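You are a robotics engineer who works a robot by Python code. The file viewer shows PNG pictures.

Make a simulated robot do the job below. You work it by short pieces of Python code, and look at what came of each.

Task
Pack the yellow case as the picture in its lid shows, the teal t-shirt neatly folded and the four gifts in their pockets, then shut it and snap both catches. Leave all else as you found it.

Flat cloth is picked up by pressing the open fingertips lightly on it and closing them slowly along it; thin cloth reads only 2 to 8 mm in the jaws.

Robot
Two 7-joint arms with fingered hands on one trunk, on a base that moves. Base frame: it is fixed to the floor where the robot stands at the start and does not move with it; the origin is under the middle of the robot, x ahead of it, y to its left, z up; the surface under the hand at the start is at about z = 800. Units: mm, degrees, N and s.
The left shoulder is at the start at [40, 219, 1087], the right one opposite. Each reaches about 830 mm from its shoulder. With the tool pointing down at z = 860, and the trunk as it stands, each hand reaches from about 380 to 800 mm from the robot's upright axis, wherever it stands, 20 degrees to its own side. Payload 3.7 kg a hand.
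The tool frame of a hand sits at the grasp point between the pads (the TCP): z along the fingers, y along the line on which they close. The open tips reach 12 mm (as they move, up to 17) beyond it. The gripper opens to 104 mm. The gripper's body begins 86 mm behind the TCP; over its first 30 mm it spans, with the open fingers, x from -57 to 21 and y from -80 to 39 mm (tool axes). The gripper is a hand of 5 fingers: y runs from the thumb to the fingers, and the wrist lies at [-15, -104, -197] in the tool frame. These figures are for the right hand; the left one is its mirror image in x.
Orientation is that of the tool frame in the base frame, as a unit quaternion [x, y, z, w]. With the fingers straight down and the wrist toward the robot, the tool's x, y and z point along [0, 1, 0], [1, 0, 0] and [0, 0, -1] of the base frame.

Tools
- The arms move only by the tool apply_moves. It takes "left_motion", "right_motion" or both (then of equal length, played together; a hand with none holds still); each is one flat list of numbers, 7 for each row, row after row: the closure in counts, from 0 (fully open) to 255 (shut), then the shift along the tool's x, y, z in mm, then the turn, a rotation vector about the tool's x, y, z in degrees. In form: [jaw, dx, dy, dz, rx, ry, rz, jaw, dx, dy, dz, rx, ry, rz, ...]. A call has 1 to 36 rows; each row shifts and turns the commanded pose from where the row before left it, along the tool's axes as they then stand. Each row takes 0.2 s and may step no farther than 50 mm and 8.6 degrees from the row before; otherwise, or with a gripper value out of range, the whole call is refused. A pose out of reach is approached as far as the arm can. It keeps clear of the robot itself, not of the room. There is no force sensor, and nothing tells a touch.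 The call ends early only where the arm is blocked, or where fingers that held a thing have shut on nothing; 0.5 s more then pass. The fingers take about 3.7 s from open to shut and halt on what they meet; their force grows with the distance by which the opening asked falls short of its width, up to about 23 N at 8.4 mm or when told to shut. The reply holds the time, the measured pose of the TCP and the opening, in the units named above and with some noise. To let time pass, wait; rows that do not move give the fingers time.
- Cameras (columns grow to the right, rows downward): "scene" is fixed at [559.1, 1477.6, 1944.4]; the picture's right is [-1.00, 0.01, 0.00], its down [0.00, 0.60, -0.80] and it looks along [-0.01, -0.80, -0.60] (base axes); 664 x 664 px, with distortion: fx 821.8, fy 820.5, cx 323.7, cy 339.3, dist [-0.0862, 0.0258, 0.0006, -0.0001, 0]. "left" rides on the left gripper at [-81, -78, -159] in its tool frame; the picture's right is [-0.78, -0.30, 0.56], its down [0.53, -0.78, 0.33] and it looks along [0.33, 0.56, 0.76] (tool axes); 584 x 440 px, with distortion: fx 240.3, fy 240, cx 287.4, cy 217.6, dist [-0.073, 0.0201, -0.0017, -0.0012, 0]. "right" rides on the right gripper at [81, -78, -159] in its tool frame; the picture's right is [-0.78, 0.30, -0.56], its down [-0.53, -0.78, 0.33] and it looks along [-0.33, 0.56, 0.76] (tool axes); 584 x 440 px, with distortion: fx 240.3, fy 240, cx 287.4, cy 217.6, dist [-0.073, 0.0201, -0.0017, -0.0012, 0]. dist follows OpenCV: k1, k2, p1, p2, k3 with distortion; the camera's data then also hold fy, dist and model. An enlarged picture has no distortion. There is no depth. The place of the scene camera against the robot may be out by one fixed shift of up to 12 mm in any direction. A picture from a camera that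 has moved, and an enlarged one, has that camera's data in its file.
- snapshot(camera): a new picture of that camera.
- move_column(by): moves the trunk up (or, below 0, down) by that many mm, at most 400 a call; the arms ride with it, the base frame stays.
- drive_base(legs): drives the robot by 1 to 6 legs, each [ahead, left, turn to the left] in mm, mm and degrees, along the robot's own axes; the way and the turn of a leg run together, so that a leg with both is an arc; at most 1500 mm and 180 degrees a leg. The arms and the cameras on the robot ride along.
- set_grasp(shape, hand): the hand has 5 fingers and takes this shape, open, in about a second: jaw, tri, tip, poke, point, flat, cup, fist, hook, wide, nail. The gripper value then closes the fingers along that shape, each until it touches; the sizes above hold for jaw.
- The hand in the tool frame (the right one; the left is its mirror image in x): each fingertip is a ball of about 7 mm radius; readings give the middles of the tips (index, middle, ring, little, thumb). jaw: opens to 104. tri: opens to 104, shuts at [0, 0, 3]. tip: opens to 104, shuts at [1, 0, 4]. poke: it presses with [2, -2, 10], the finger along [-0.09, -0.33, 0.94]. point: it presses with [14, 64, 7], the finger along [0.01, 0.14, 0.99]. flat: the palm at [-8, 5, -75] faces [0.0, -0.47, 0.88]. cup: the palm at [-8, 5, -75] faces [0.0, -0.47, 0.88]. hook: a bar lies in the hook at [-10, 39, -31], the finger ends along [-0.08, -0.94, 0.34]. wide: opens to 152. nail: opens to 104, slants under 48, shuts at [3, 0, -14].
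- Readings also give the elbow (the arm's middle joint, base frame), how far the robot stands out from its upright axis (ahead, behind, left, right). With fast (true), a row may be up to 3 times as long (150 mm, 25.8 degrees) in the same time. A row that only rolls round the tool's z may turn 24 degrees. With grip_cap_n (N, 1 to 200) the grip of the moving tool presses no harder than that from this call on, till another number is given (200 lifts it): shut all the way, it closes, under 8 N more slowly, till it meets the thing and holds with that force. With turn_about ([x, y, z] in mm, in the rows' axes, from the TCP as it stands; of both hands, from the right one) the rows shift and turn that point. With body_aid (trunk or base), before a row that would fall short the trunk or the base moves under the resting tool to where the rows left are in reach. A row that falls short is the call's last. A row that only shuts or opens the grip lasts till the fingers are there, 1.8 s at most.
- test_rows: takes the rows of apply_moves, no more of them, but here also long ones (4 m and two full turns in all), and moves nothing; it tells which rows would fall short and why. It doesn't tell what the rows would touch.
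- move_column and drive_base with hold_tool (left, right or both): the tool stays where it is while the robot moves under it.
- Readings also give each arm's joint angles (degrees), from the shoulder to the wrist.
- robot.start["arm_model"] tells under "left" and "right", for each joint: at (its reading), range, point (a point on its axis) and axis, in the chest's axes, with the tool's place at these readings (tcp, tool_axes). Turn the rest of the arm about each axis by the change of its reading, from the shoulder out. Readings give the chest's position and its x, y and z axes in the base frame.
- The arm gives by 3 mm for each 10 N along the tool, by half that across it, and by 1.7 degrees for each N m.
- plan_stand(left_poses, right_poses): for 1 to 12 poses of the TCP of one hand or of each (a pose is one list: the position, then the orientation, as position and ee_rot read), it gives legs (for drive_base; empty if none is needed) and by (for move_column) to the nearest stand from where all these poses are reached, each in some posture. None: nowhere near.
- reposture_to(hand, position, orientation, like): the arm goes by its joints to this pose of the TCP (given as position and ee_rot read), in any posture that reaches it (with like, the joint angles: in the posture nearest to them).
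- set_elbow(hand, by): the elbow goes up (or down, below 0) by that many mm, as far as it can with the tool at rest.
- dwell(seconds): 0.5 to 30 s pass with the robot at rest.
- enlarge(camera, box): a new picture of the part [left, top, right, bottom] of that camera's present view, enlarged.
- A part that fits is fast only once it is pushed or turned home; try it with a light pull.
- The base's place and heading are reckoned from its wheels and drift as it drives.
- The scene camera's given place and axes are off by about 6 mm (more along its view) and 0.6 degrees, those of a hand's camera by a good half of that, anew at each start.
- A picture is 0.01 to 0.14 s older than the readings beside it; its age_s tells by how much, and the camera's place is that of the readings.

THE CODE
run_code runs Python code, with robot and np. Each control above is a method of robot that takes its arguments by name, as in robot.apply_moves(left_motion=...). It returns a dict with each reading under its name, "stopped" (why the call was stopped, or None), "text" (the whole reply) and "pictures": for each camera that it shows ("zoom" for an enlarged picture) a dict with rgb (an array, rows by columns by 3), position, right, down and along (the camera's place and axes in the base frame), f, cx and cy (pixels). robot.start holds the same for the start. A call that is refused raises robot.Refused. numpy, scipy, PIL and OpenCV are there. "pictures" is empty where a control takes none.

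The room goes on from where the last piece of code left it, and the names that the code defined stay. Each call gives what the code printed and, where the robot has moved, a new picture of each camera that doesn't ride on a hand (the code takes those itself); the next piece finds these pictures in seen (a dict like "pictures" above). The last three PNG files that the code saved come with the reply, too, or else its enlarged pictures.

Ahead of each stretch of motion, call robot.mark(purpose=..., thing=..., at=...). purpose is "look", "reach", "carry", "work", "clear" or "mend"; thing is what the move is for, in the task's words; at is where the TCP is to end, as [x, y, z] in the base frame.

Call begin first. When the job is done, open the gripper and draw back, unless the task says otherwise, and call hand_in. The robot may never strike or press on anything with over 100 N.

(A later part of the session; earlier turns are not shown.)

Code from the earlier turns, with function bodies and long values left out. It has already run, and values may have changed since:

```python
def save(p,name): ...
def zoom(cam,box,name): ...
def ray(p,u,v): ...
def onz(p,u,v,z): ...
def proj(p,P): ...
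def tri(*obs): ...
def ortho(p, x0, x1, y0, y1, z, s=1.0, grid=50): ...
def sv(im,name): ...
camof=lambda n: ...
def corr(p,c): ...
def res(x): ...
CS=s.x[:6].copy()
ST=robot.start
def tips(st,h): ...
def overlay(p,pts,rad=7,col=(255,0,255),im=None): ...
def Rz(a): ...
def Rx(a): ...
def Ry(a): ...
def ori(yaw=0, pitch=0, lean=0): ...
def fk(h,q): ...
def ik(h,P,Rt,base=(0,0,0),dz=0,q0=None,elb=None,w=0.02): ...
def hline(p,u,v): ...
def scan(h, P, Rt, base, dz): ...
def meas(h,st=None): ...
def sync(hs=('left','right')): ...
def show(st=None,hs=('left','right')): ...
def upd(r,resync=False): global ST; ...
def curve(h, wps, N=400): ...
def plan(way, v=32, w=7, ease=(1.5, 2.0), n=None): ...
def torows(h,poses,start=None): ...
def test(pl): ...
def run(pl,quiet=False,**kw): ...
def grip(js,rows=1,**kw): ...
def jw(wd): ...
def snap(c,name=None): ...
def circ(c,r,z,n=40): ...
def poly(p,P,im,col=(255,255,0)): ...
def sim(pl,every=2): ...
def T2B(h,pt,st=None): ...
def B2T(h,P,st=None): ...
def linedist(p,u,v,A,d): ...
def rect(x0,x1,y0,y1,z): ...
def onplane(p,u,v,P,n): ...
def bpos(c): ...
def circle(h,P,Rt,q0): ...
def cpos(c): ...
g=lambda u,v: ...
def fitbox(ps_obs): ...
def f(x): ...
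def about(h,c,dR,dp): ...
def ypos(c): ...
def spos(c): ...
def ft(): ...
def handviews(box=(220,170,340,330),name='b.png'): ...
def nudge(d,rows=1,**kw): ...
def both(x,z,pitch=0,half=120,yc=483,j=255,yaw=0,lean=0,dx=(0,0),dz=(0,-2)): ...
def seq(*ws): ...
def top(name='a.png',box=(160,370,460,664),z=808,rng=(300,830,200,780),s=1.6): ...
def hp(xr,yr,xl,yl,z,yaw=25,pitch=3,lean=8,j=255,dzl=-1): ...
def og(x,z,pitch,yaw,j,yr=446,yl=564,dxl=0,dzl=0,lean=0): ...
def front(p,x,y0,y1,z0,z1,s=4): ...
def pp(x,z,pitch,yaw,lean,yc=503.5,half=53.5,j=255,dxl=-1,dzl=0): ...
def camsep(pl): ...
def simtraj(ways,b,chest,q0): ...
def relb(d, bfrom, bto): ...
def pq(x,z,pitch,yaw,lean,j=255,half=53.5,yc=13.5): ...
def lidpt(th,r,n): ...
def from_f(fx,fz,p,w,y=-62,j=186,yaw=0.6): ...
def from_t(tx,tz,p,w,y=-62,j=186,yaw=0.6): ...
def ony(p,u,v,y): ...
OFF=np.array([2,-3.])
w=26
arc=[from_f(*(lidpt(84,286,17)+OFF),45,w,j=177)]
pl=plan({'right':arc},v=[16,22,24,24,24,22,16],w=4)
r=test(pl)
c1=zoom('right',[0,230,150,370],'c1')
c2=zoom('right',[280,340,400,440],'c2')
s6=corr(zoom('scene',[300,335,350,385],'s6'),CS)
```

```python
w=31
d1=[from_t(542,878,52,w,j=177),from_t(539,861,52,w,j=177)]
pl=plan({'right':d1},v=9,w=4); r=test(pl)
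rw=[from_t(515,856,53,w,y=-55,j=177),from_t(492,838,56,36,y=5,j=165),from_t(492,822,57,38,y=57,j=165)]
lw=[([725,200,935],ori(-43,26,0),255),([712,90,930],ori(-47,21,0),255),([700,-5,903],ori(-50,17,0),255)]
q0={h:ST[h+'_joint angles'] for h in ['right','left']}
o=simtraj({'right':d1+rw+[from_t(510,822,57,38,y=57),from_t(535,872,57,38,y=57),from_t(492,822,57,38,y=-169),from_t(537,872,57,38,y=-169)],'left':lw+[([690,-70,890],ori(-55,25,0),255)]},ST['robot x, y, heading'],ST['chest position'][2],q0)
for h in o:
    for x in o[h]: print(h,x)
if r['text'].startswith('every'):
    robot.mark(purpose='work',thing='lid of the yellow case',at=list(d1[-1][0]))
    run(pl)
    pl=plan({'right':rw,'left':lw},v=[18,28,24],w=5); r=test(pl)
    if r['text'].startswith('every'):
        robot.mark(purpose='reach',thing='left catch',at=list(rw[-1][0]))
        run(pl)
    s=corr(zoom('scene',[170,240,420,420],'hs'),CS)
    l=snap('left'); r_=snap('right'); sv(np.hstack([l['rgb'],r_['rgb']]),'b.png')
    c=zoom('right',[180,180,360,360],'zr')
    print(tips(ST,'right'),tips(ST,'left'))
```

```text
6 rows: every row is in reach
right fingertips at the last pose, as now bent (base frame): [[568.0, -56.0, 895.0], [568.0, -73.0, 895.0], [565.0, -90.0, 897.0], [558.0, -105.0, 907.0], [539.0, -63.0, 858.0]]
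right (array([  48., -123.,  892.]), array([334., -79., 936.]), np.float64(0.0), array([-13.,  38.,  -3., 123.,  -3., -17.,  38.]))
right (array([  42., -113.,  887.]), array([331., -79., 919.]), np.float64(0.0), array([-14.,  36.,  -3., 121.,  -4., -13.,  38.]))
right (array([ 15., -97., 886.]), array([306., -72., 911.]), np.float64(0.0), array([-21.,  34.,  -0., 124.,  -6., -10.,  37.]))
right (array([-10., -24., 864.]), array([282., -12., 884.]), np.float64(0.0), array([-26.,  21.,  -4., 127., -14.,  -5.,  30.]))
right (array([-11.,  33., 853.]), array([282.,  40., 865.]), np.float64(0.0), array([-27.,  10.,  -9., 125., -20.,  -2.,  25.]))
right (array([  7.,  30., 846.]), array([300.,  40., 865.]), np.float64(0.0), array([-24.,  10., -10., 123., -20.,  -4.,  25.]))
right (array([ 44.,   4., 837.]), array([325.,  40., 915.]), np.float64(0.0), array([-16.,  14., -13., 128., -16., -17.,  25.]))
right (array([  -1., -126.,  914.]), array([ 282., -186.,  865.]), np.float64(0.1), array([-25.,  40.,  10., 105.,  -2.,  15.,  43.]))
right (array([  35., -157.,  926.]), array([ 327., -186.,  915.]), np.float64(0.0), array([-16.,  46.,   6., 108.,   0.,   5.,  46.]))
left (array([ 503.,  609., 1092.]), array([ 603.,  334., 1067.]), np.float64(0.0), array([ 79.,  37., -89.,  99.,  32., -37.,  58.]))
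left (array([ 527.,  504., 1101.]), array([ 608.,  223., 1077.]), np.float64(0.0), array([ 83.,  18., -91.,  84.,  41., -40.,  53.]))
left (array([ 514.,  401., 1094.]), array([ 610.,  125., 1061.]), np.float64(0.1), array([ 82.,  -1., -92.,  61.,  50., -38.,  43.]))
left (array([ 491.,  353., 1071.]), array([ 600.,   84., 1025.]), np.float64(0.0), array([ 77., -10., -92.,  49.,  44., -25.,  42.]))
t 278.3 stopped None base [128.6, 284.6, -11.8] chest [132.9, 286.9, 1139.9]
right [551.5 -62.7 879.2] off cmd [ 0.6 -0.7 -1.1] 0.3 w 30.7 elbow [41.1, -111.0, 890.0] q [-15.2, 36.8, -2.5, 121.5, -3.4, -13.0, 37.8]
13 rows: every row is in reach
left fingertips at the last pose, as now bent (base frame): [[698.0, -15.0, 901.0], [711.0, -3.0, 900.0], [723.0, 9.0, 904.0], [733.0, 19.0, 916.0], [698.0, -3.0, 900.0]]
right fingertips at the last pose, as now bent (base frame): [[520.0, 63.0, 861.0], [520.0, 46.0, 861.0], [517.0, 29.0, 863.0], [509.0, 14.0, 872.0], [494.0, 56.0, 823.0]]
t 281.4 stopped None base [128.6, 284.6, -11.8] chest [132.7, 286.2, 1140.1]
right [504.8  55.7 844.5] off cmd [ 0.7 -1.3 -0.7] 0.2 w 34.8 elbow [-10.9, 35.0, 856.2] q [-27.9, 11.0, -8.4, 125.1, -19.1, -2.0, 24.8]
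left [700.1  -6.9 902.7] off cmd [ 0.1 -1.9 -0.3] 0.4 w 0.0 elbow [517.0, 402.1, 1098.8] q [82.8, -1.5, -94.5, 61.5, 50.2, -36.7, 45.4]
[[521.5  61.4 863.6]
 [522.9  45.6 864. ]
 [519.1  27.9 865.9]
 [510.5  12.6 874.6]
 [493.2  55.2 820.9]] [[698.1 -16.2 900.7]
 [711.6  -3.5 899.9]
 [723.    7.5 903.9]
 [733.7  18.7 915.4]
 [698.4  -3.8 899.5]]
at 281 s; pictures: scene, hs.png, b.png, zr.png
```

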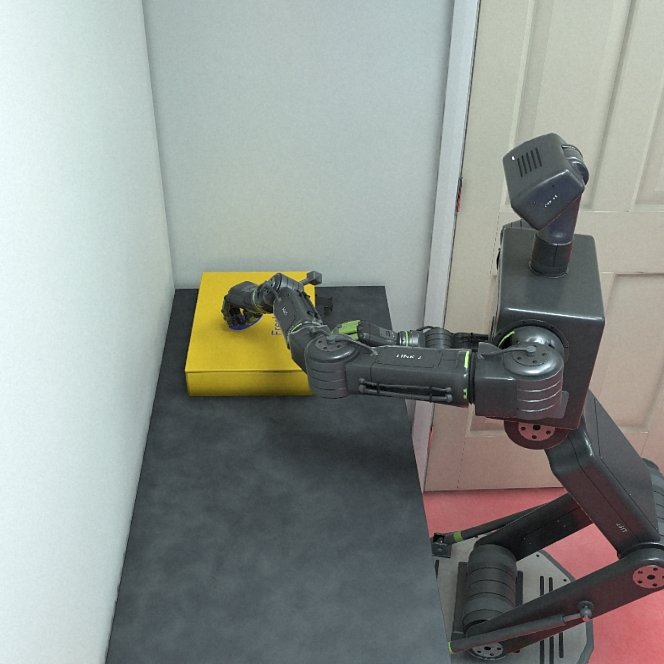

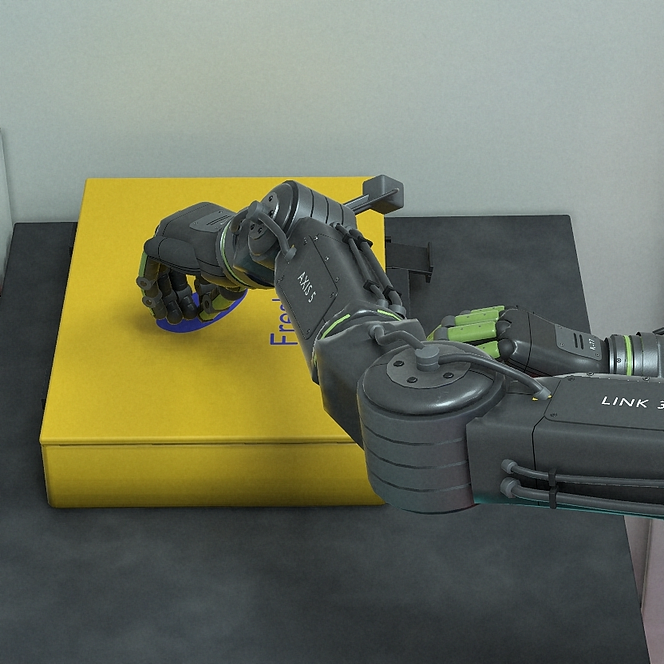

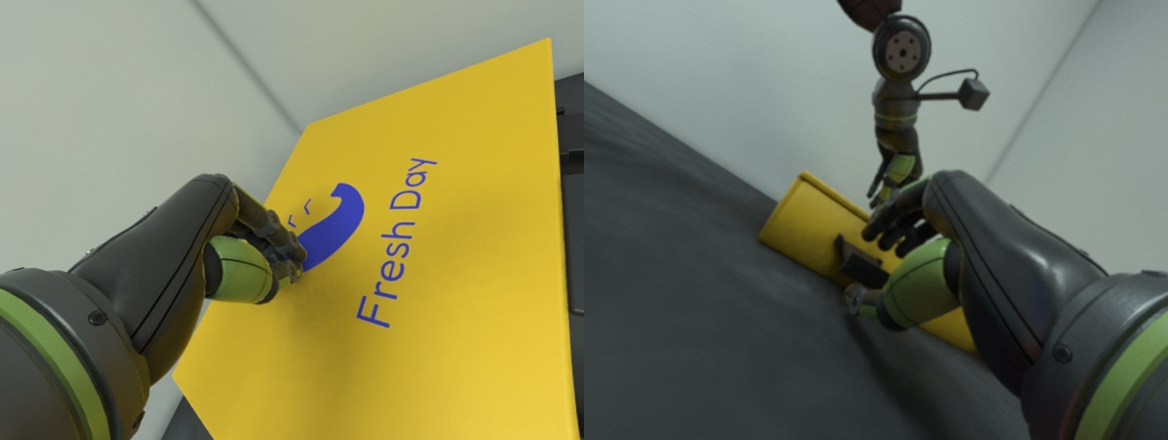

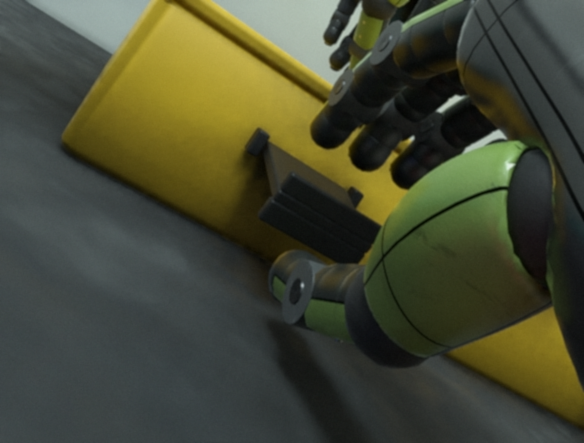

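```python
for P in [(504.4,78,850),(507.3,78,833.6),(539.8,80.8,849),(539.8,33,849),(548,135,882),(548,135,805)]+[tuple(t) for t in tips(ST,'right')]: print(P,proj(c,P).round(0))
print(tri((c,290,174),(s6,481,363)),tri((c,260,215),(s6,462,447)),tri((c,257,129),(s6,256,372)),tri((c,353,188),(c1,416,170)))
```

```text
(504.4, 78, 850) [[285. 151.]]
(507.3, 78, 833.6) [[255. 191.]]
(539.8, 80.8, 849) [[257. 127.]]
(539.8, 33, 849) [[354. 188.]]
(548, 135, 882) [[182. -28.]]
(548, 135, 805) [[ 61. 148.]]
(np.float64(521.5168157127121), np.float64(61.40644846565544), np.float64(863.5537271507715)) [[332. 132.]]
(np.float64(522.9382063692943), np.float64(45.61803027304117), np.float64(863.9958804912621)) [[365. 151.]]
(np.float64(519.1453663773714), np.float64(27.875314736065555), np.float64(865.9221229914771)) [[407. 173.]]
(np.float64(510.50414250041484), np.float64(12.56717488269247), np.float64(874.564466663068)) [[459. 180.]]
(np.float64(493.19291356528936), np.float64(55.15564605612768), np.float64(820.9193040119477)) [[300. 273.]]
(array([504.2,  72. , 845. ]), [0.4, 0.4]) (array([507. ,  72. , 827.8]), [0.2, 0.2]) (array([541.1,  79.7, 849. ]), [0.9, 0.9]) (array([540. ,  32.8, 848.4]), [0.5, 0.5])
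at 281 s; pictures: none, as the robot has not moved
```

```python
RC=ori(0.6,57,0)
def th_(x,z,y,j=165): return ([x+10.9,y,z+24.3],RC,j)
RL=ori(-50,17,0)
pl=plan({'right':[th_(497,817.5,56),th_(510,817.5,56)],'left':[([700,-5,894],RL,255),([700,-5,887],RL,255)]},v=6,w=4)
robot.mark(purpose='work',thing='left catch',at=th_(529,870,56)[0])
run(pl)
print(tips(ST,'left'))
pl=plan({'right':[th_(511,838,56),th_(514,853,56),th_(521,864,56),th_(528,869,56)]},v=9,w=4)
run(pl)
s=corr(zoom('scene',[170,240,420,420],'hs'),CS)
l=snap('left'); r_=snap('right'); sv(np.hstack([l['rgb'],r_['rgb']]),'b.png')
c=zoom('right',[210,220,330,340],'zr')
print(tips(ST,'right'))
```

```text
t 283.1 stopped None base [128.6, 284.6, -11.8] chest [132.4, 286.5, 1140.3]
right [520.5  55.5 841.2] off cmd [-0.4 -0.5 -0.6] 0.2 w 34.8 elbow [5.0, 31.8, 849.1] q [-24.6, 10.8, -9.2, 122.6, -18.9, -2.7, 24.8]
left [699.4  -6.6 888.4] off cmd [-0.6 -1.6  1.4] 0.2 w 0.0 elbow [513.9, 399.0, 1084.2] q [79.8, -2.0, -92.0, 60.3, 47.9, -37.3, 43.5]
[[696.8 -16.1 885.6]
 [710.9  -3.2 885.6]
 [722.3   7.8 889.7]
 [733.   18.8 901.3]
 [700.7  -7.2 887. ]]
t 286.2 stopped None base [128.6, 284.6, -11.8] chest [132.5, 286.2, 1140.3]
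right [539.1  56.  892.4] off cmd [ 0.2  0.  -0.9] 0.2 w 36.2 elbow [34.1, 7.0, 842.0] q [-18.4, 14.6, -11.8, 129.3, -16.2, -15.3, 25.2]
[[555.8  61.7 911.5]
 [557.2  45.9 911.9]
 [553.4  28.2 913.8]
 [544.8  12.9 922.5]
 [527.5  55.5 868.8]]
at 286 s; pictures: scene, hs.png, b.png, zr.png
```

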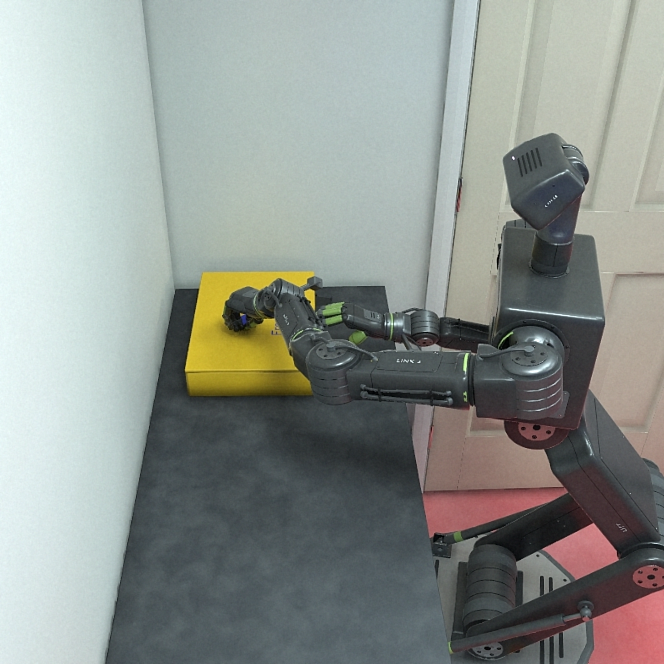

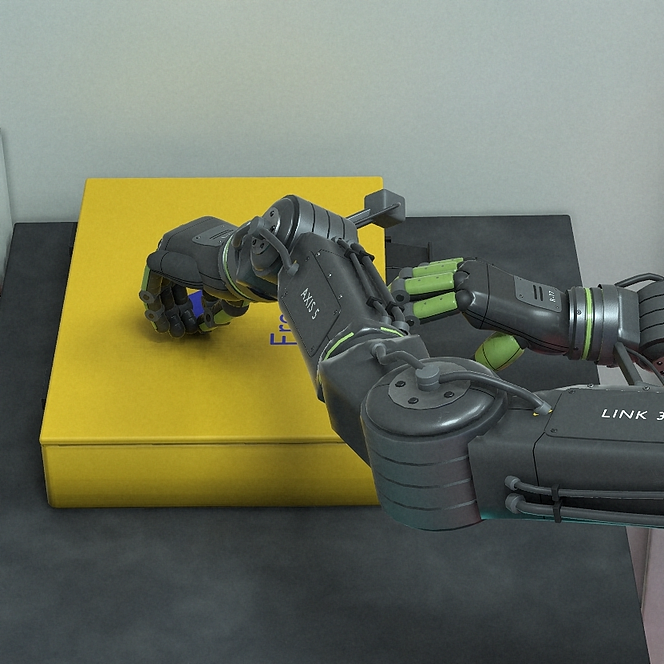

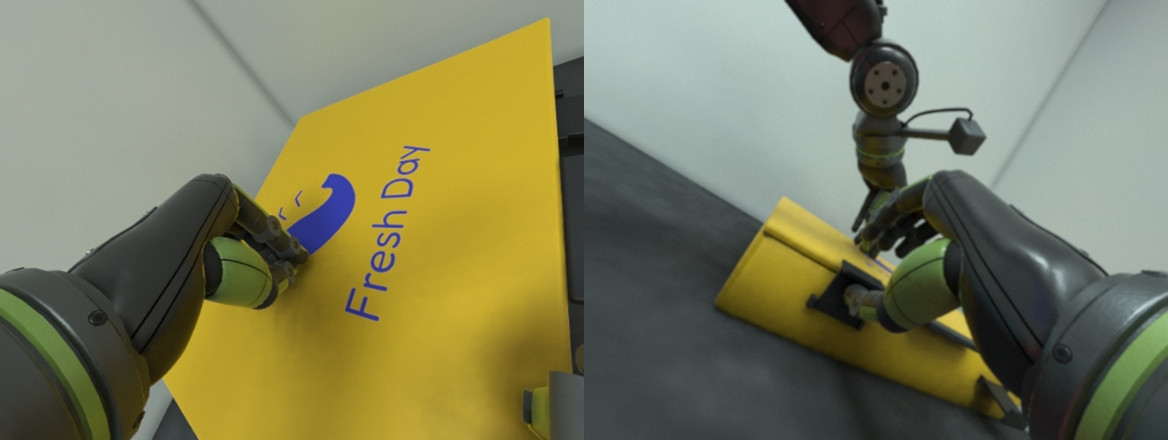

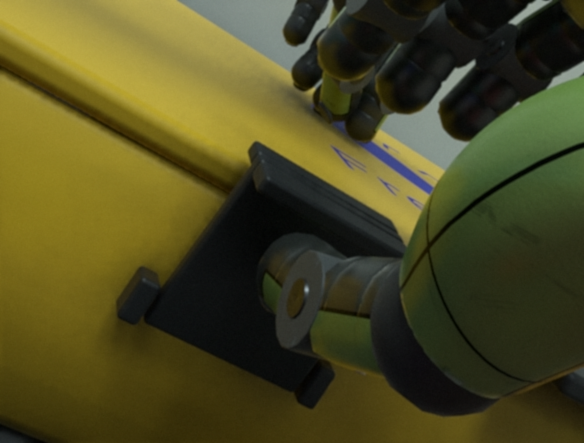

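```python
robot.mark(purpose='work',thing='left catch',at=th_(536,872,56)[0])
pl={'right':[th_(528,869.5,56),th_(529,870.5,56),th_(531.5,871.5,56),th_(534,872,56),th_(536,872,56)],'left':[([700,-5,z],RL,255) for z in (884.5,882.5,882,882,882)]}
run(pl)
print(tips(ST,'right')[4],tips(ST,'left'))
s=corr(zoom('scene',[170,240,420,420],'hs'),CS)
c=zoom('right',[210,220,330,340],'zr'); a=zoom('left',[484,300,584,440],'zl')
```

```text
Traceback (most recent call last):
  File "code132", line 3, in <module>
    run(pl)
    ~~~^^^^
  File "code12", line 58, in run
    r=robot.apply_moves(**{h+'_motion':torows(h,ps[i:i+36]) for h,ps in pl.items()},**kw)
                                       ~~~~~~^^^^^^^^^^^^^^
  File "code12", line 50, in torows
    rows+=[int(round(j))]+[float(x) for x in R0.inv().apply(p-p0)]+[float(x) for x in np.degrees((R0.inv()*Rm).as_rotvec())]
                                                            ~^~~
TypeError: unsupported operand type(s) for -: 'list' and 'list'
at 286 s; pictures: none, as the robot has not moved
```

```python
def arr(pl): return {h:[(np.array(p,float),R_,j) for p,R_,j in v] for h,v in pl.items()}
run(arr(pl))
print(tips(ST,'right')[4],tips(ST,'left'))
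s=corr(zoom('scene',[170,240,420,420],'hs'),CS)
c=zoom('right',[210,220,330,340],'zr'); a=zoom('left',[484,300,584,440],'zl')
```

```text
t 287.7 stopped None base [128.6, 284.6, -11.8] chest [131.5, 287.0, 1140.4]
right [545.6  56.2 895.4] off cmd [-1.3  0.2 -0.9] 0.2 w 37.1 elbow [42.0, 3.9, 839.8] q [-16.6, 14.7, -12.3, 128.7, -15.7, -16.4, 25.1]
left [699.1  -6.7 887.4] off cmd [-0.9 -1.7  5.4] 0.5 w 0.0 elbow [513.9, 399.9, 1082.0] q [79.4, -2.0, -92.0, 60.3, 46.9, -36.8, 43.8]
[532.4  56.4 869.9] [[694.4  -9.  885.3]
 [713.2  -4.2 885.1]
 [722.    7.7 888.8]
 [732.7  18.7 900.4]
 [704.7  -6.6 890. ]]
at 288 s; pictures: scene, hs.png, zr.png, zl.png
```

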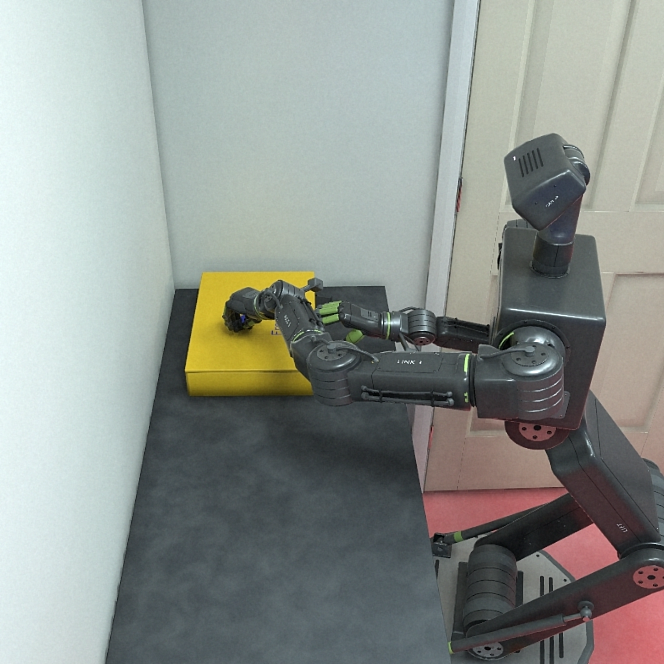

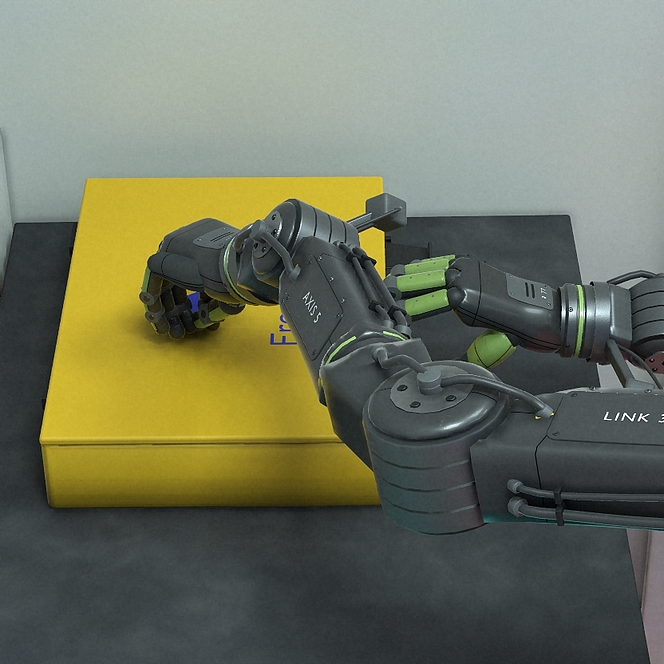

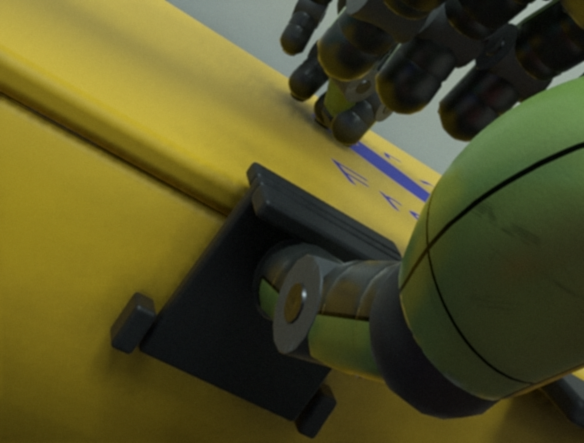

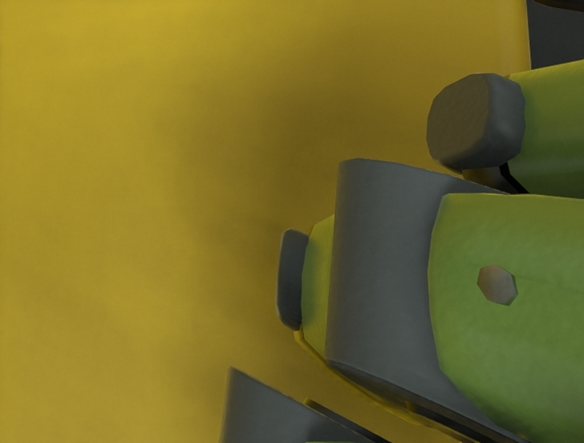

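```python
def catchang(c,pts,y):
    P=[ony(c,u,v,y) for u,v in pts]; d=P[1]-P[0]; print(P,'angle',round(np.degrees(np.arctan2(d[2],-d[0])),1))
for y in (72,75,78): catchang(c,[(141,349),(249,192),(251,165),(258,215),(126,351)],y)
c3=zoom('right',[225,250,295,320],'zr')
```

```text
[array([543.5,  72. , 838.1]), array([541.4,  72. , 878.3]), array([549.8,  72. , 881.8]), array([529.8,  72. , 877.8]), array([550.8,  72. , 833. ])] angle 87.0
[array([535.3,  75. , 841.7]), array([533.3,  75. , 880.1]), array([541.3,  75. , 883.4]), array([522.3,  75. , 879.6]), array([542.3,  75. , 836.9])] angle 87.0
[array([527.1,  78. , 845.4]), array([525.2,  78. , 881.9]), array([532.8,  78. , 885. ]), array([514.7,  78. , 881.4]), array([533.7,  78. , 840.9])] angle 87.0
at 288 s; pictures: zr.png
```

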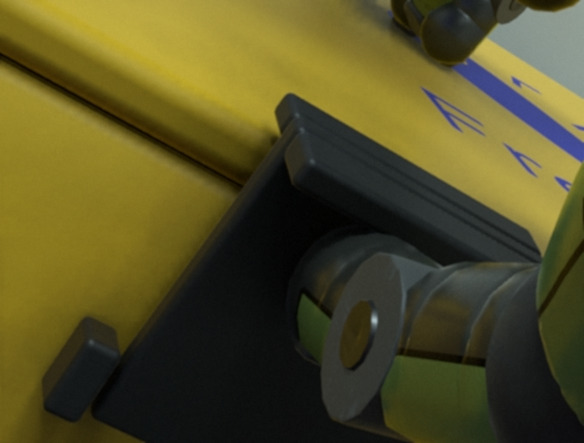

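```python
run(arr({'right':[th_(538,872.5,56),th_(540,873,56),th_(542,873,56)]}))
print(tips(ST,'right')[4]); show()
s=corr(zoom('scene',[170,240,420,420],'hs'),CS)
c3=zoom('right',[225,250,295,320],'zr')
```

```text
t 288.8 stopped None base [128.6, 284.6, -11.8] chest [130.5, 286.5, 1140.2]
right [549.6  55.6 897. ] off cmd [-3.3 -0.4 -0.3] 0.2 w 36.0 elbow [48.1, 1.9, 839.0] q [-15.4, 14.9, -12.6, 128.4, -15.3, -17.4, 25.1]
[537.7  55.4 871.2]
t 288.8 stopped None base [128.6, 284.6, -11.8] chest [130.5, 286.5, 1140.2]
left [698.8  -7.7 887.8] off cmd [-1.2 -2.7  5.8] 0.6 w 0.0 elbow [513.9, 398.8, 1081.9] q [79.4, -2.0, -92.0, 60.2, 46.8, -36.7, 43.7]
right [549.6  55.6 897. ] off cmd [-3.3 -0.4 -0.3] 0.2 w 36.0 elbow [48.1, 1.9, 839.0] q [-15.4, 14.9, -12.6, 128.4, -15.3, -17.4, 25.1]
at 289 s; pictures: scene, hs.png, zr.png
```

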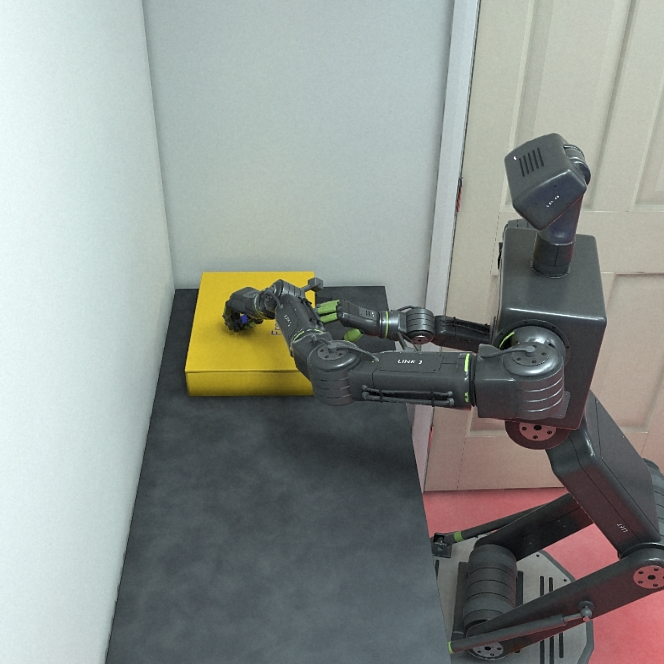

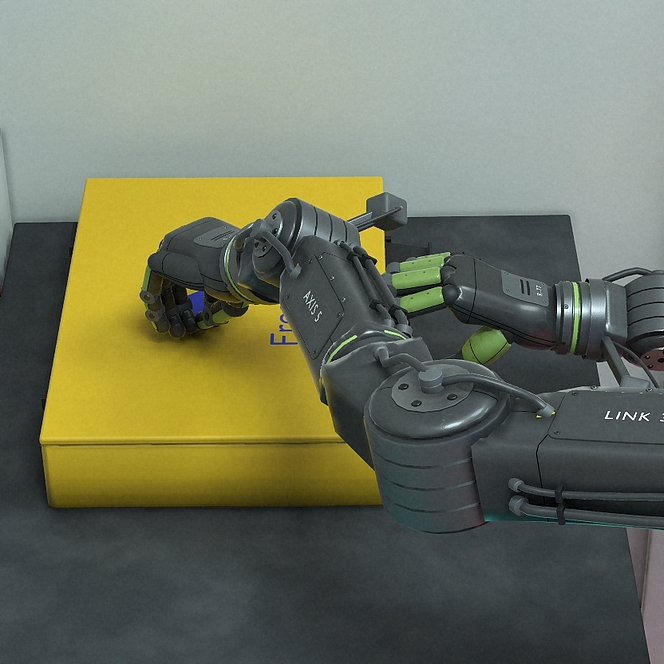

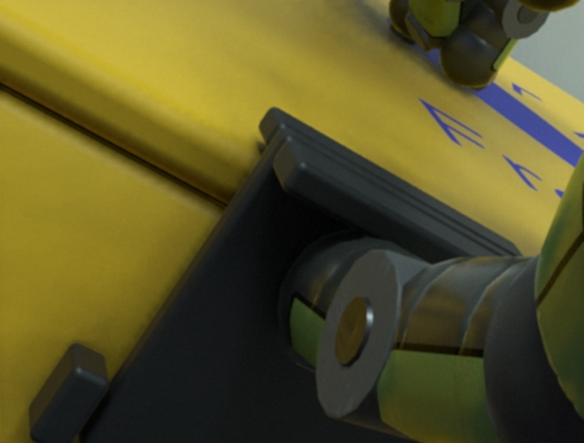

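```python
c=zoom('right',[210,220,330,340],'zr')
for y in (72,73): catchang(c3,[(83,436),(272,150),(260,128),(283,187),(30,425)],y)
s7=corr(zoom('scene',[175,350,235,410],'s7'),CS)
print(ony(s7,125,230,138))
```

```text
[array([545.,  72., 838.]), array([545. ,  72. , 879.3]), array([553.3,  72. , 879.1]), array([535. ,  72. , 878.5]), array([564.5,  72. , 827.2])] angle 90.0
[array([542.3,  73. , 839.3]), array([542.3,  73. , 879.9]), array([550.4,  73. , 879.7]), array([532.5,  73. , 879.1]), array([561.5,  73. , 828.7])] angle 90.0
[818.3 138.  878.3]
at 289 s; pictures: zr.png, s7.png
```

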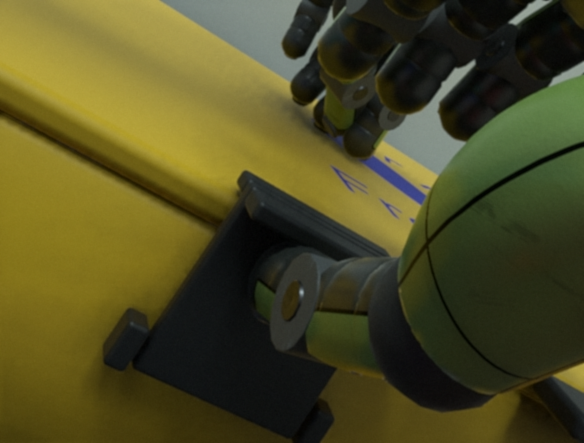

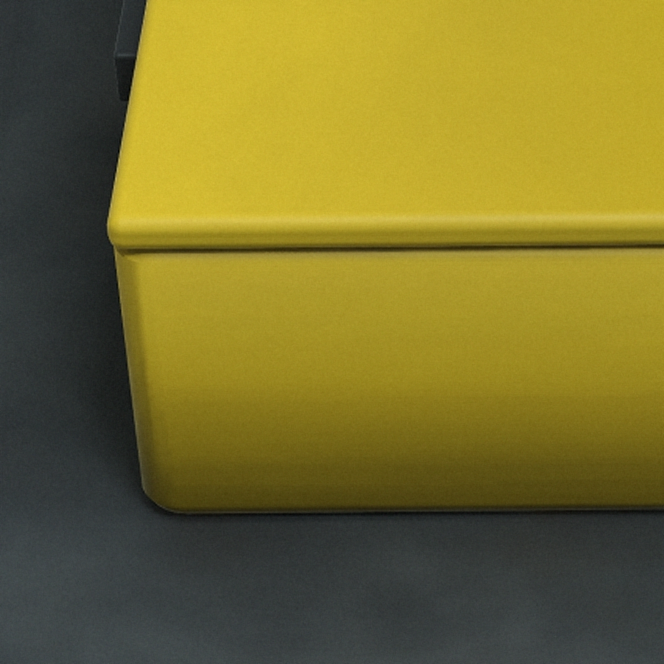

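```python
run(arr({'right':[th_(543,873,56),th_(545.5,873.5,56),th_(548,874,56),th_(550,874,56)],'left':[([700,-5,z],RL,255) for z in (880,879,879,879)]}))
print(tips(ST,'right')[4])
c3=zoom('right',[215,250,295,330],'zr'); s7=corr(zoom('scene',[175,350,235,410],'s7'),CS)
```

```text
t 290.1 stopped None base [128.5, 284.6, -11.8] chest [128.9, 287.1, 1140.3]
right [553.4  56.4 898.1] off cmd [-7.5  0.4 -0.2] 0.7 w 38.6 elbow [55.0, -0.1, 838.0] q [-14.1, 15.1, -13.1, 128.1, -14.9, -19.0, 25.0]
left [699.2  -6.8 887.9] off cmd [-0.8 -1.8  8.9] 1.0 w 0.0 elbow [512.9, 399.1, 1080.9] q [79.2, -2.1, -92.0, 59.8, 46.5, -36.4, 43.7]
[539.2  55.9 871.2]
at 290 s; pictures: scene, zr.png, s7.png
```

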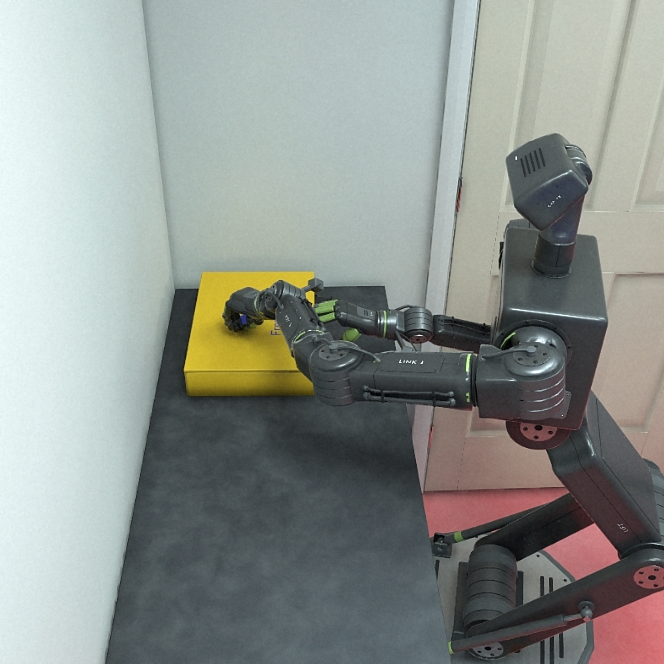

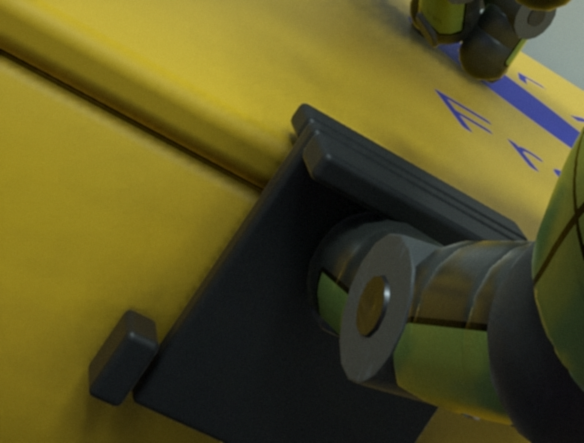

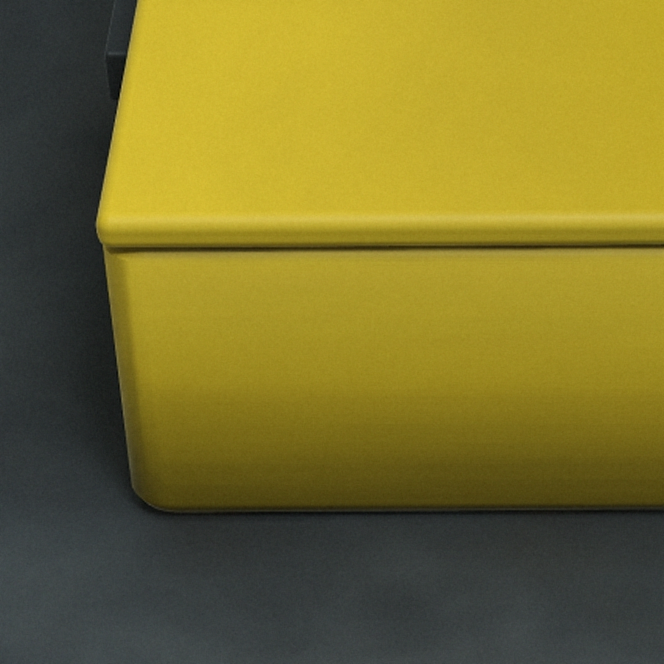

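```python
catchang(c3,[(134,397),(305,143)],72)
def onx(p,u,v,x):
    o,d=ray(p,u,v); return (o+d*(x-o[0])/d[0]).round(1)
print('right catch root',onx(c2,185,137,549),onx(c2,303,185,549),'lip',onx(c2,240,338,506),onx(c2,400,385,506),'low',onx(c2,195,392,509))
robot.mark(purpose='reach',thing='right catch',at=th_(494,817.5,-168)[0])
pl=plan({'right':[th_(528,871,56),th_(506,862,45)]},v=[12,16],w=4,ease=(1.5,1)); run(pl)
c4=zoom('right',[190,200,330,340],'c4')
pl=plan({'right':[th_(484,842,-20),th_(484,826,-110),th_(494,817.5,-168)]},v=[28,30,22],w=4,ease=(1,2)); r=test(pl)
if r['text'].startswith('every'): run(pl)
c=zoom('right',[180,180,360,360],'zr'); print(tips(ST,'right'))
s=corr(zoom('scene',[270,240,420,400],'hs'),CS)
```

```text
[array([548. ,  72. , 836.4]), array([547.2,  72. , 878.9])] angle 88.9
right catch root [ 549.  -151.   843.2] [ 549.  -189.3  844. ] lip [ 506.  -146.2  840. ] [ 506.  -189.3  841.8] low [ 509.  -149.1  823.9]
t 292.4 stopped None base [128.6, 284.6, -11.8] chest [131.2, 287.2, 1140.2]
right [517.2  44.7 885.2] off cmd [ 0.3 -0.3 -1.1] 0.2 w 35.7 elbow [8.0, 3.0, 851.9] q [-23.4, 16.0, -8.8, 130.5, -15.2, -11.4, 25.8]
10 rows: every row is in reach
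right fingertips at the last pose, as now bent (base frame): [[522.0, -162.0, 860.0], [522.0, -179.0, 861.0], [519.0, -196.0, 863.0], [510.0, -211.0, 871.0], [493.0, -169.0, 818.0]]
t 295.4 stopped None base [128.6, 284.6, -11.8] chest [131.3, 285.8, 1140.7]
right [ 504.1 -168.2  840.3] off cmd [-0.8 -0.2 -1.5] 0.2 w 35.7 elbow [1.1, -118.9, 914.0] q [-25.1, 39.8, 10.5, 104.4, -4.0, 15.8, 44.5]
[[ 520.8 -162.4  859.3]
 [ 522.3 -178.2  859.8]
 [ 518.6 -196.   861.7]
 [ 510.  -211.3  870.4]
 [ 491.9 -169.4  816.7]]
at 295 s; pictures: scene, c4.png, zr.png, hs.png
```

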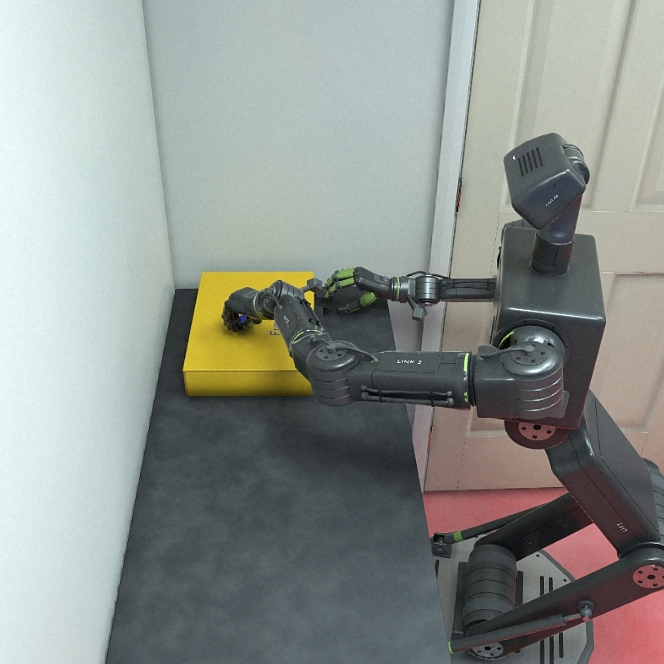

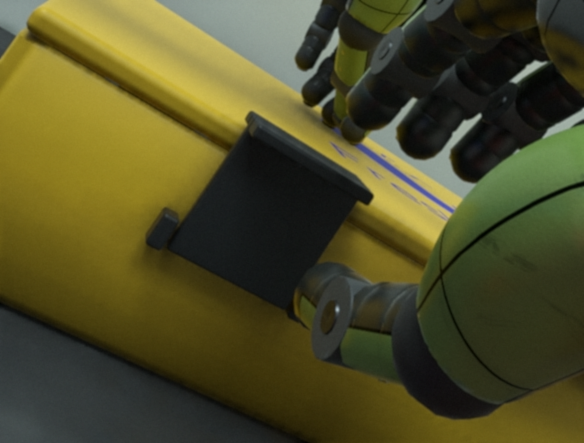

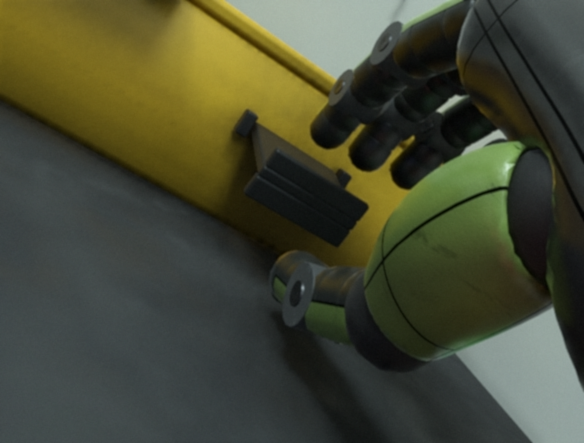

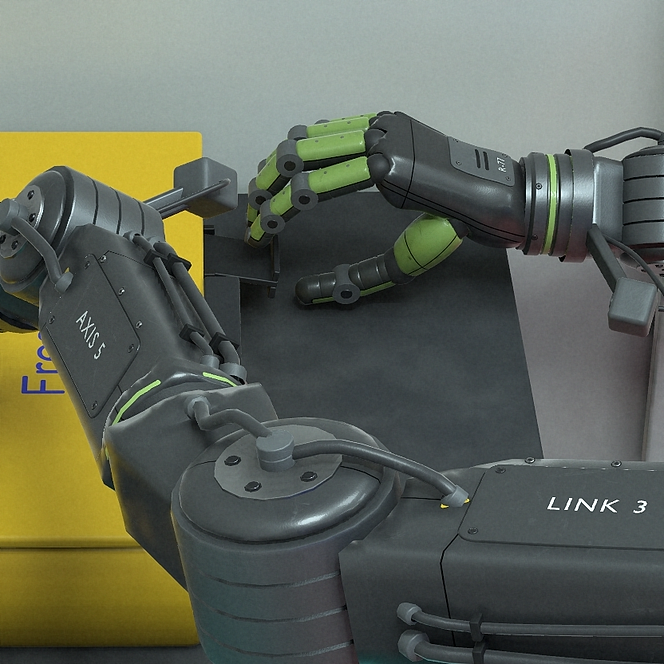

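```python
s6=corr(zoom('scene',[305,285,355,335],'s6'),CS)
print('lip',tri((c,275,152),(s,278,272)),'low',tri((c,245,190),(s,273,297)),'bracket',tri((c,244,111),(s,214,262)))
print('thumb seen',ony(s,309,292,-169.4))
for y in (70,72,74): catchang(c4,[(167,247),(247,132)],y)
```

```text
lip (array([ 507.6, -145.6,  845.3]), [1.7, 1.7]) low (array([ 510.2, -144.8,  828.9]), [1.4, 1.4]) bracket (array([ 544.7, -139.7,  851.9]), [5.6, 5.6])
thumb seen [ 488.4 -169.4  817. ]
[array([566.7,  70. , 833. ]), array([563.3,  70. , 876.3])] angle 85.5
[array([558.4,  72. , 835.7]), array([555.2,  72. , 877.4])] angle 85.6
[array([550.1,  74. , 838.4]), array([547. ,  74. , 878.5])] angle 85.6
at 295 s; pictures: s6.png
```

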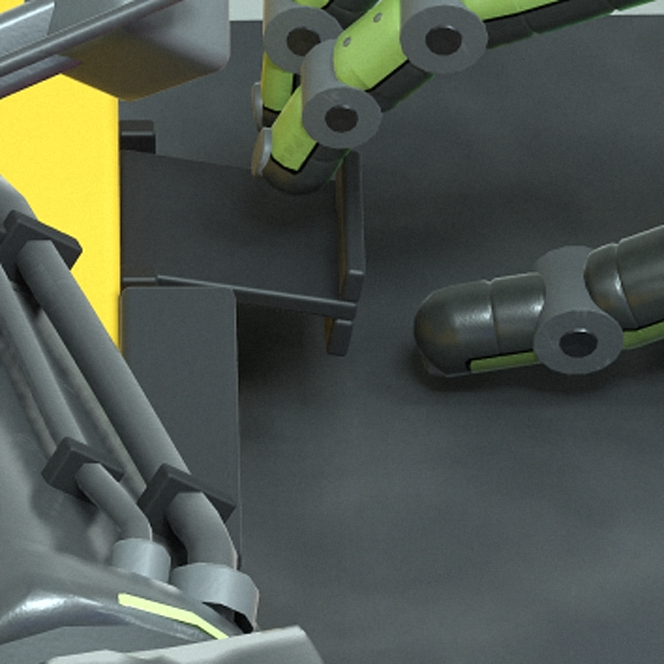

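```python
Y=-166
robot.mark(purpose='work',thing='right catch',at=th_(547,873,Y)[0])
pl=plan({'right':[th_(514,817.5,Y),th_(516,826,Y),th_(516,838,Y),th_(519,853,Y),th_(526,864,Y),th_(533,869.5,Y),th_(540,872,Y)]},v=[9,8,9,9,9,7,5],w=4); run(pl)
print(tips(ST,'right')[4]); s6=corr(zoom('scene',[295,275,345,325],'s6'),CS); c5=zoom('right',[215,240,305,330],'c5')
```

```text
t 298.5 stopped None base [128.6, 284.6, -11.8] chest [131.4, 285.6, 1140.7]
right [ 550.4 -166.   895.3] off cmd [-0.5  0.  -1. ] 0.2 w 35.7 elbow [37.2, -152.9, 927.0] q [-16.5, 46.4, 6.3, 108.3, -1.4, 4.8, 47.7]
[ 537.8 -166.1  870.3]
at 298 s; pictures: scene, s6.png, c5.png
```

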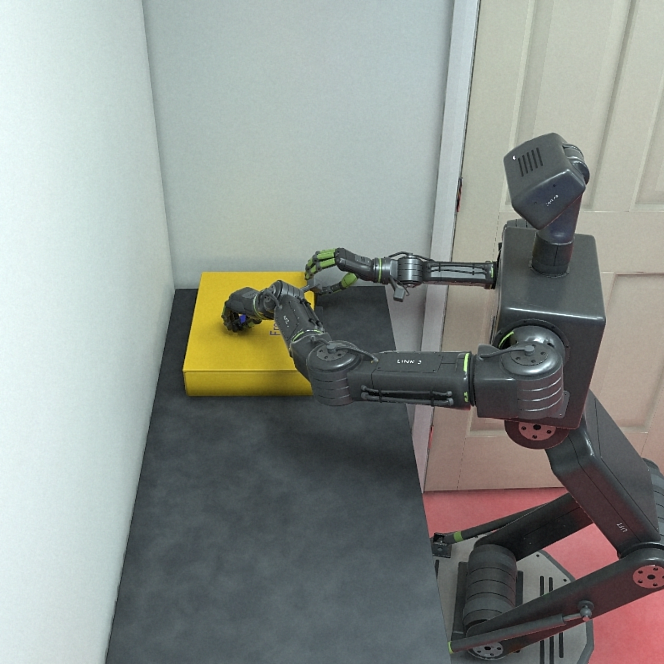

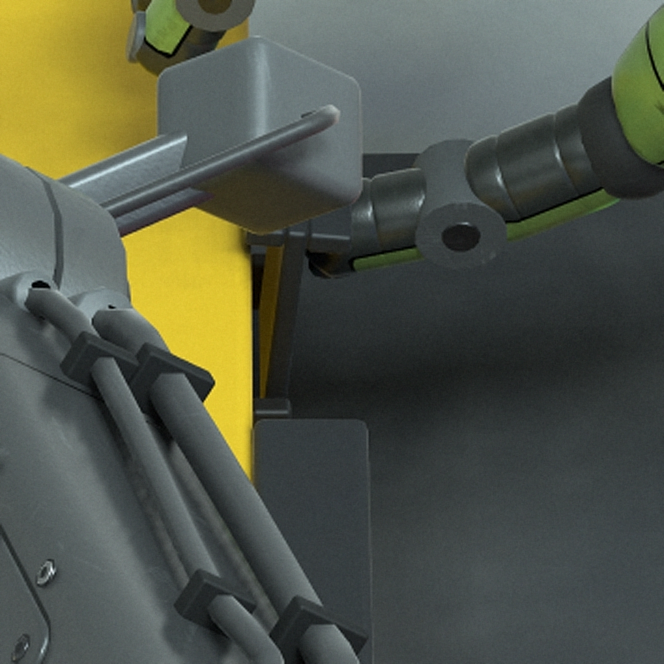

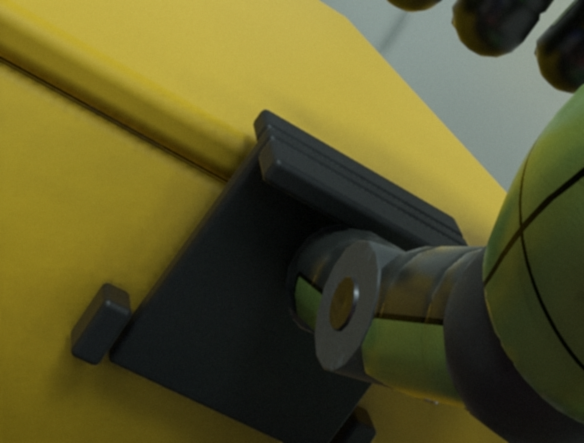

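```python
run(arr({'right':[th_(542.5,872.5,Y),th_(545,873,Y),th_(547.5,873,Y),th_(549.5,873.5,Y)]}))
print(tips(ST,'right')[4]); s8=corr(zoom('scene',[295,275,345,325],'s8'),CS); c6=zoom('right',[215,240,305,330],'c6')
catchang(s6,[(281,398),(298,250)],-146)
```

```text
t 299.8 stopped None base [128.5, 284.6, -11.9] chest [129.8, 285.7, 1140.6]
right [ 555.2 -165.6  897. ] off cmd [-5.2  0.4 -0.8] 0.5 w 38.9 elbow [42.1, -157.0, 929.1] q [-14.9, 47.2, 5.0, 108.0, -1.1, 3.5, 48.0]
[ 540.9 -164.6  869.8]
[array([ 545.3, -146. ,  849.1]), array([ 542.3, -146. ,  880.8])] angle 84.6
at 300 s; pictures: scene, s8.png, c6.png
```

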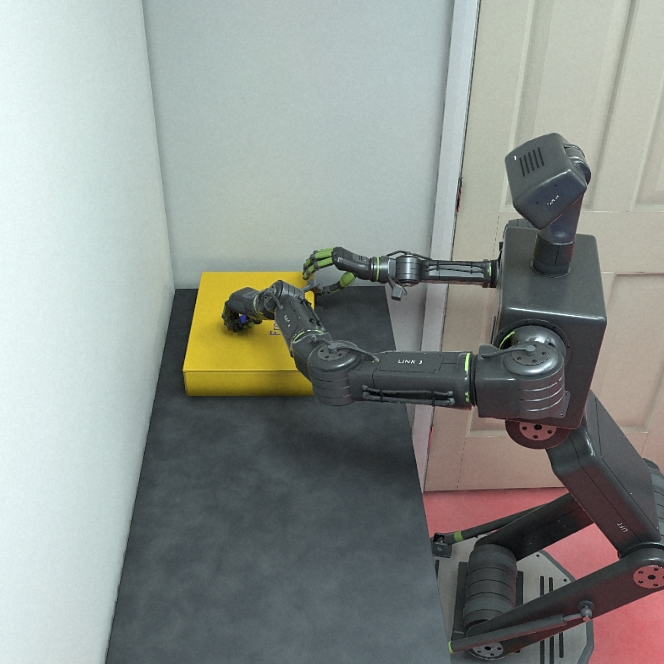

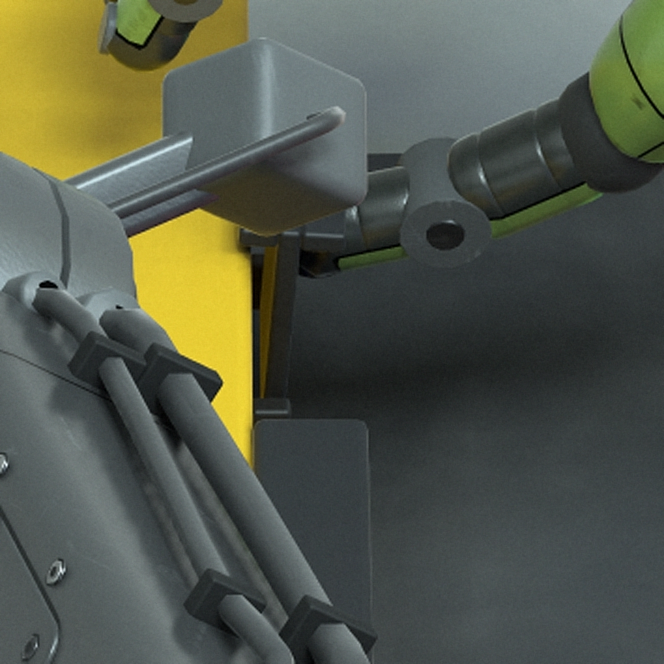

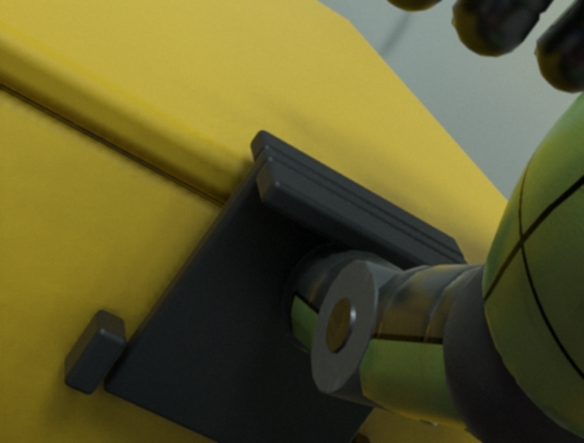

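```python
from scipy.ndimage import map_coordinates
def edgefit(p,A,B,half=9,n=40):
    A=np.array(A,float);B=np.array(B,float); t=(B-A)/np.linalg.norm(B-A); nn=np.array([-t[1],t[0]])
    g=p['rgb'][...,0].astype(float); pts=[]
    for s_ in np.linspace(0,1,n):
        o=A+(B-A)*s_; k=np.arange(-half,half+.1,0.5); xy=o+np.outer(k,nn)
        v=map_coordinates(g,[xy[:,1],xy[:,0]],order=1); v=np.log(v+5); d=np.abs(np.gradient(np.convolve(np.pad(v,2,'edge'),np.ones(5)/5,'valid')))
        w_=np.maximum(d-0.6*d.max(),0); pts.append(o+nn*(k*w_).sum()/w_.sum())
    pts=np.array(pts); m=pts.mean(0); u=np.linalg.svd(pts-m)[2][0]; 
    for _ in range(2):
        res=(pts-m)@np.array([-u[1],u[0]]); kp=np.abs(res)<max(0.4,1.5*res.std()); m=pts[kp].mean(0); u=np.linalg.svd(pts[kp]-m)[2][0]
    d1=ray(p,*(m-50*u))[1]; d2=ray(p,*(m+50*u))[1]; N=np.cross(d1,d2); N/=np.linalg.norm(N)
    return round(float(np.degrees(np.arctan2(N[0],N[2]))%180),1),round(float(res.std()),2)
print('left loaded',edgefit(c3,(163,340),(288,157)))
print('left released',edgefit(c4,(183,222),(240,140),half=5))
print('right light',edgefit(c5,(135,312),(250,152)))
print('right loaded',edgefit(c6,(130,340),(250,172)))
print('scene light',edgefit(s6,(289,395),(307,262),half=5),'loaded',edgefit(s8,(288,395),(298,282),half=5))
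```

```text
left loaded (87.9, 1.22)
left released (87.2, 0.34)
right light (79.7, 1.03)
right loaded (82.0, 1.04)
scene light (84.5, 2.42) loaded (86.4, 0.93)
at 300 s; pictures: none, as the robot has not moved
```

```python
import cv2
def side(p,y,x0,x1,z0,z1,sc=8):
    xs=np.arange(x1,x0,-1/sc); zs=np.arange(z1,z0,-1/sc); X,Zz=np.meshgrid(xs,zs)
    P=np.stack([X.ravel(),np.full(X.size,y),Zz.ravel()],1); uv=proj(p,P).astype(np.float32)
    im=cv2.remap(p['rgb'],uv[:,0].reshape(X.shape),uv[:,1].reshape(X.shape),cv2.INTER_CUBIC)
    im=(255*(im/255.)**0.55).astype(np.uint8).copy()
    for x in np.arange(np.ceil(x0/10)*10,x1,10): cv2.line(im,(int((x1-x)*sc),0),(int((x1-x)*sc),im.shape[0]),(0,255,255),1)
    return im
sv(np.hstack([side(c3,72.5,528,568,828,892,7),side(c4,74.3,528,568,828,892,7),side(c5,-146,528,568,828,892,7),side(c6,-146,528,568,828,892,7)]),'a.png')
print(c3['position'],c4['position'],c5['position'],c6['position'])
```

```text
[376.4 136.5 921.8] [340.1 124.7 906.6] [373.2 -86.2 916.9] [378.4 -85.8 920.5]
at 300 s; pictures: a.png
```

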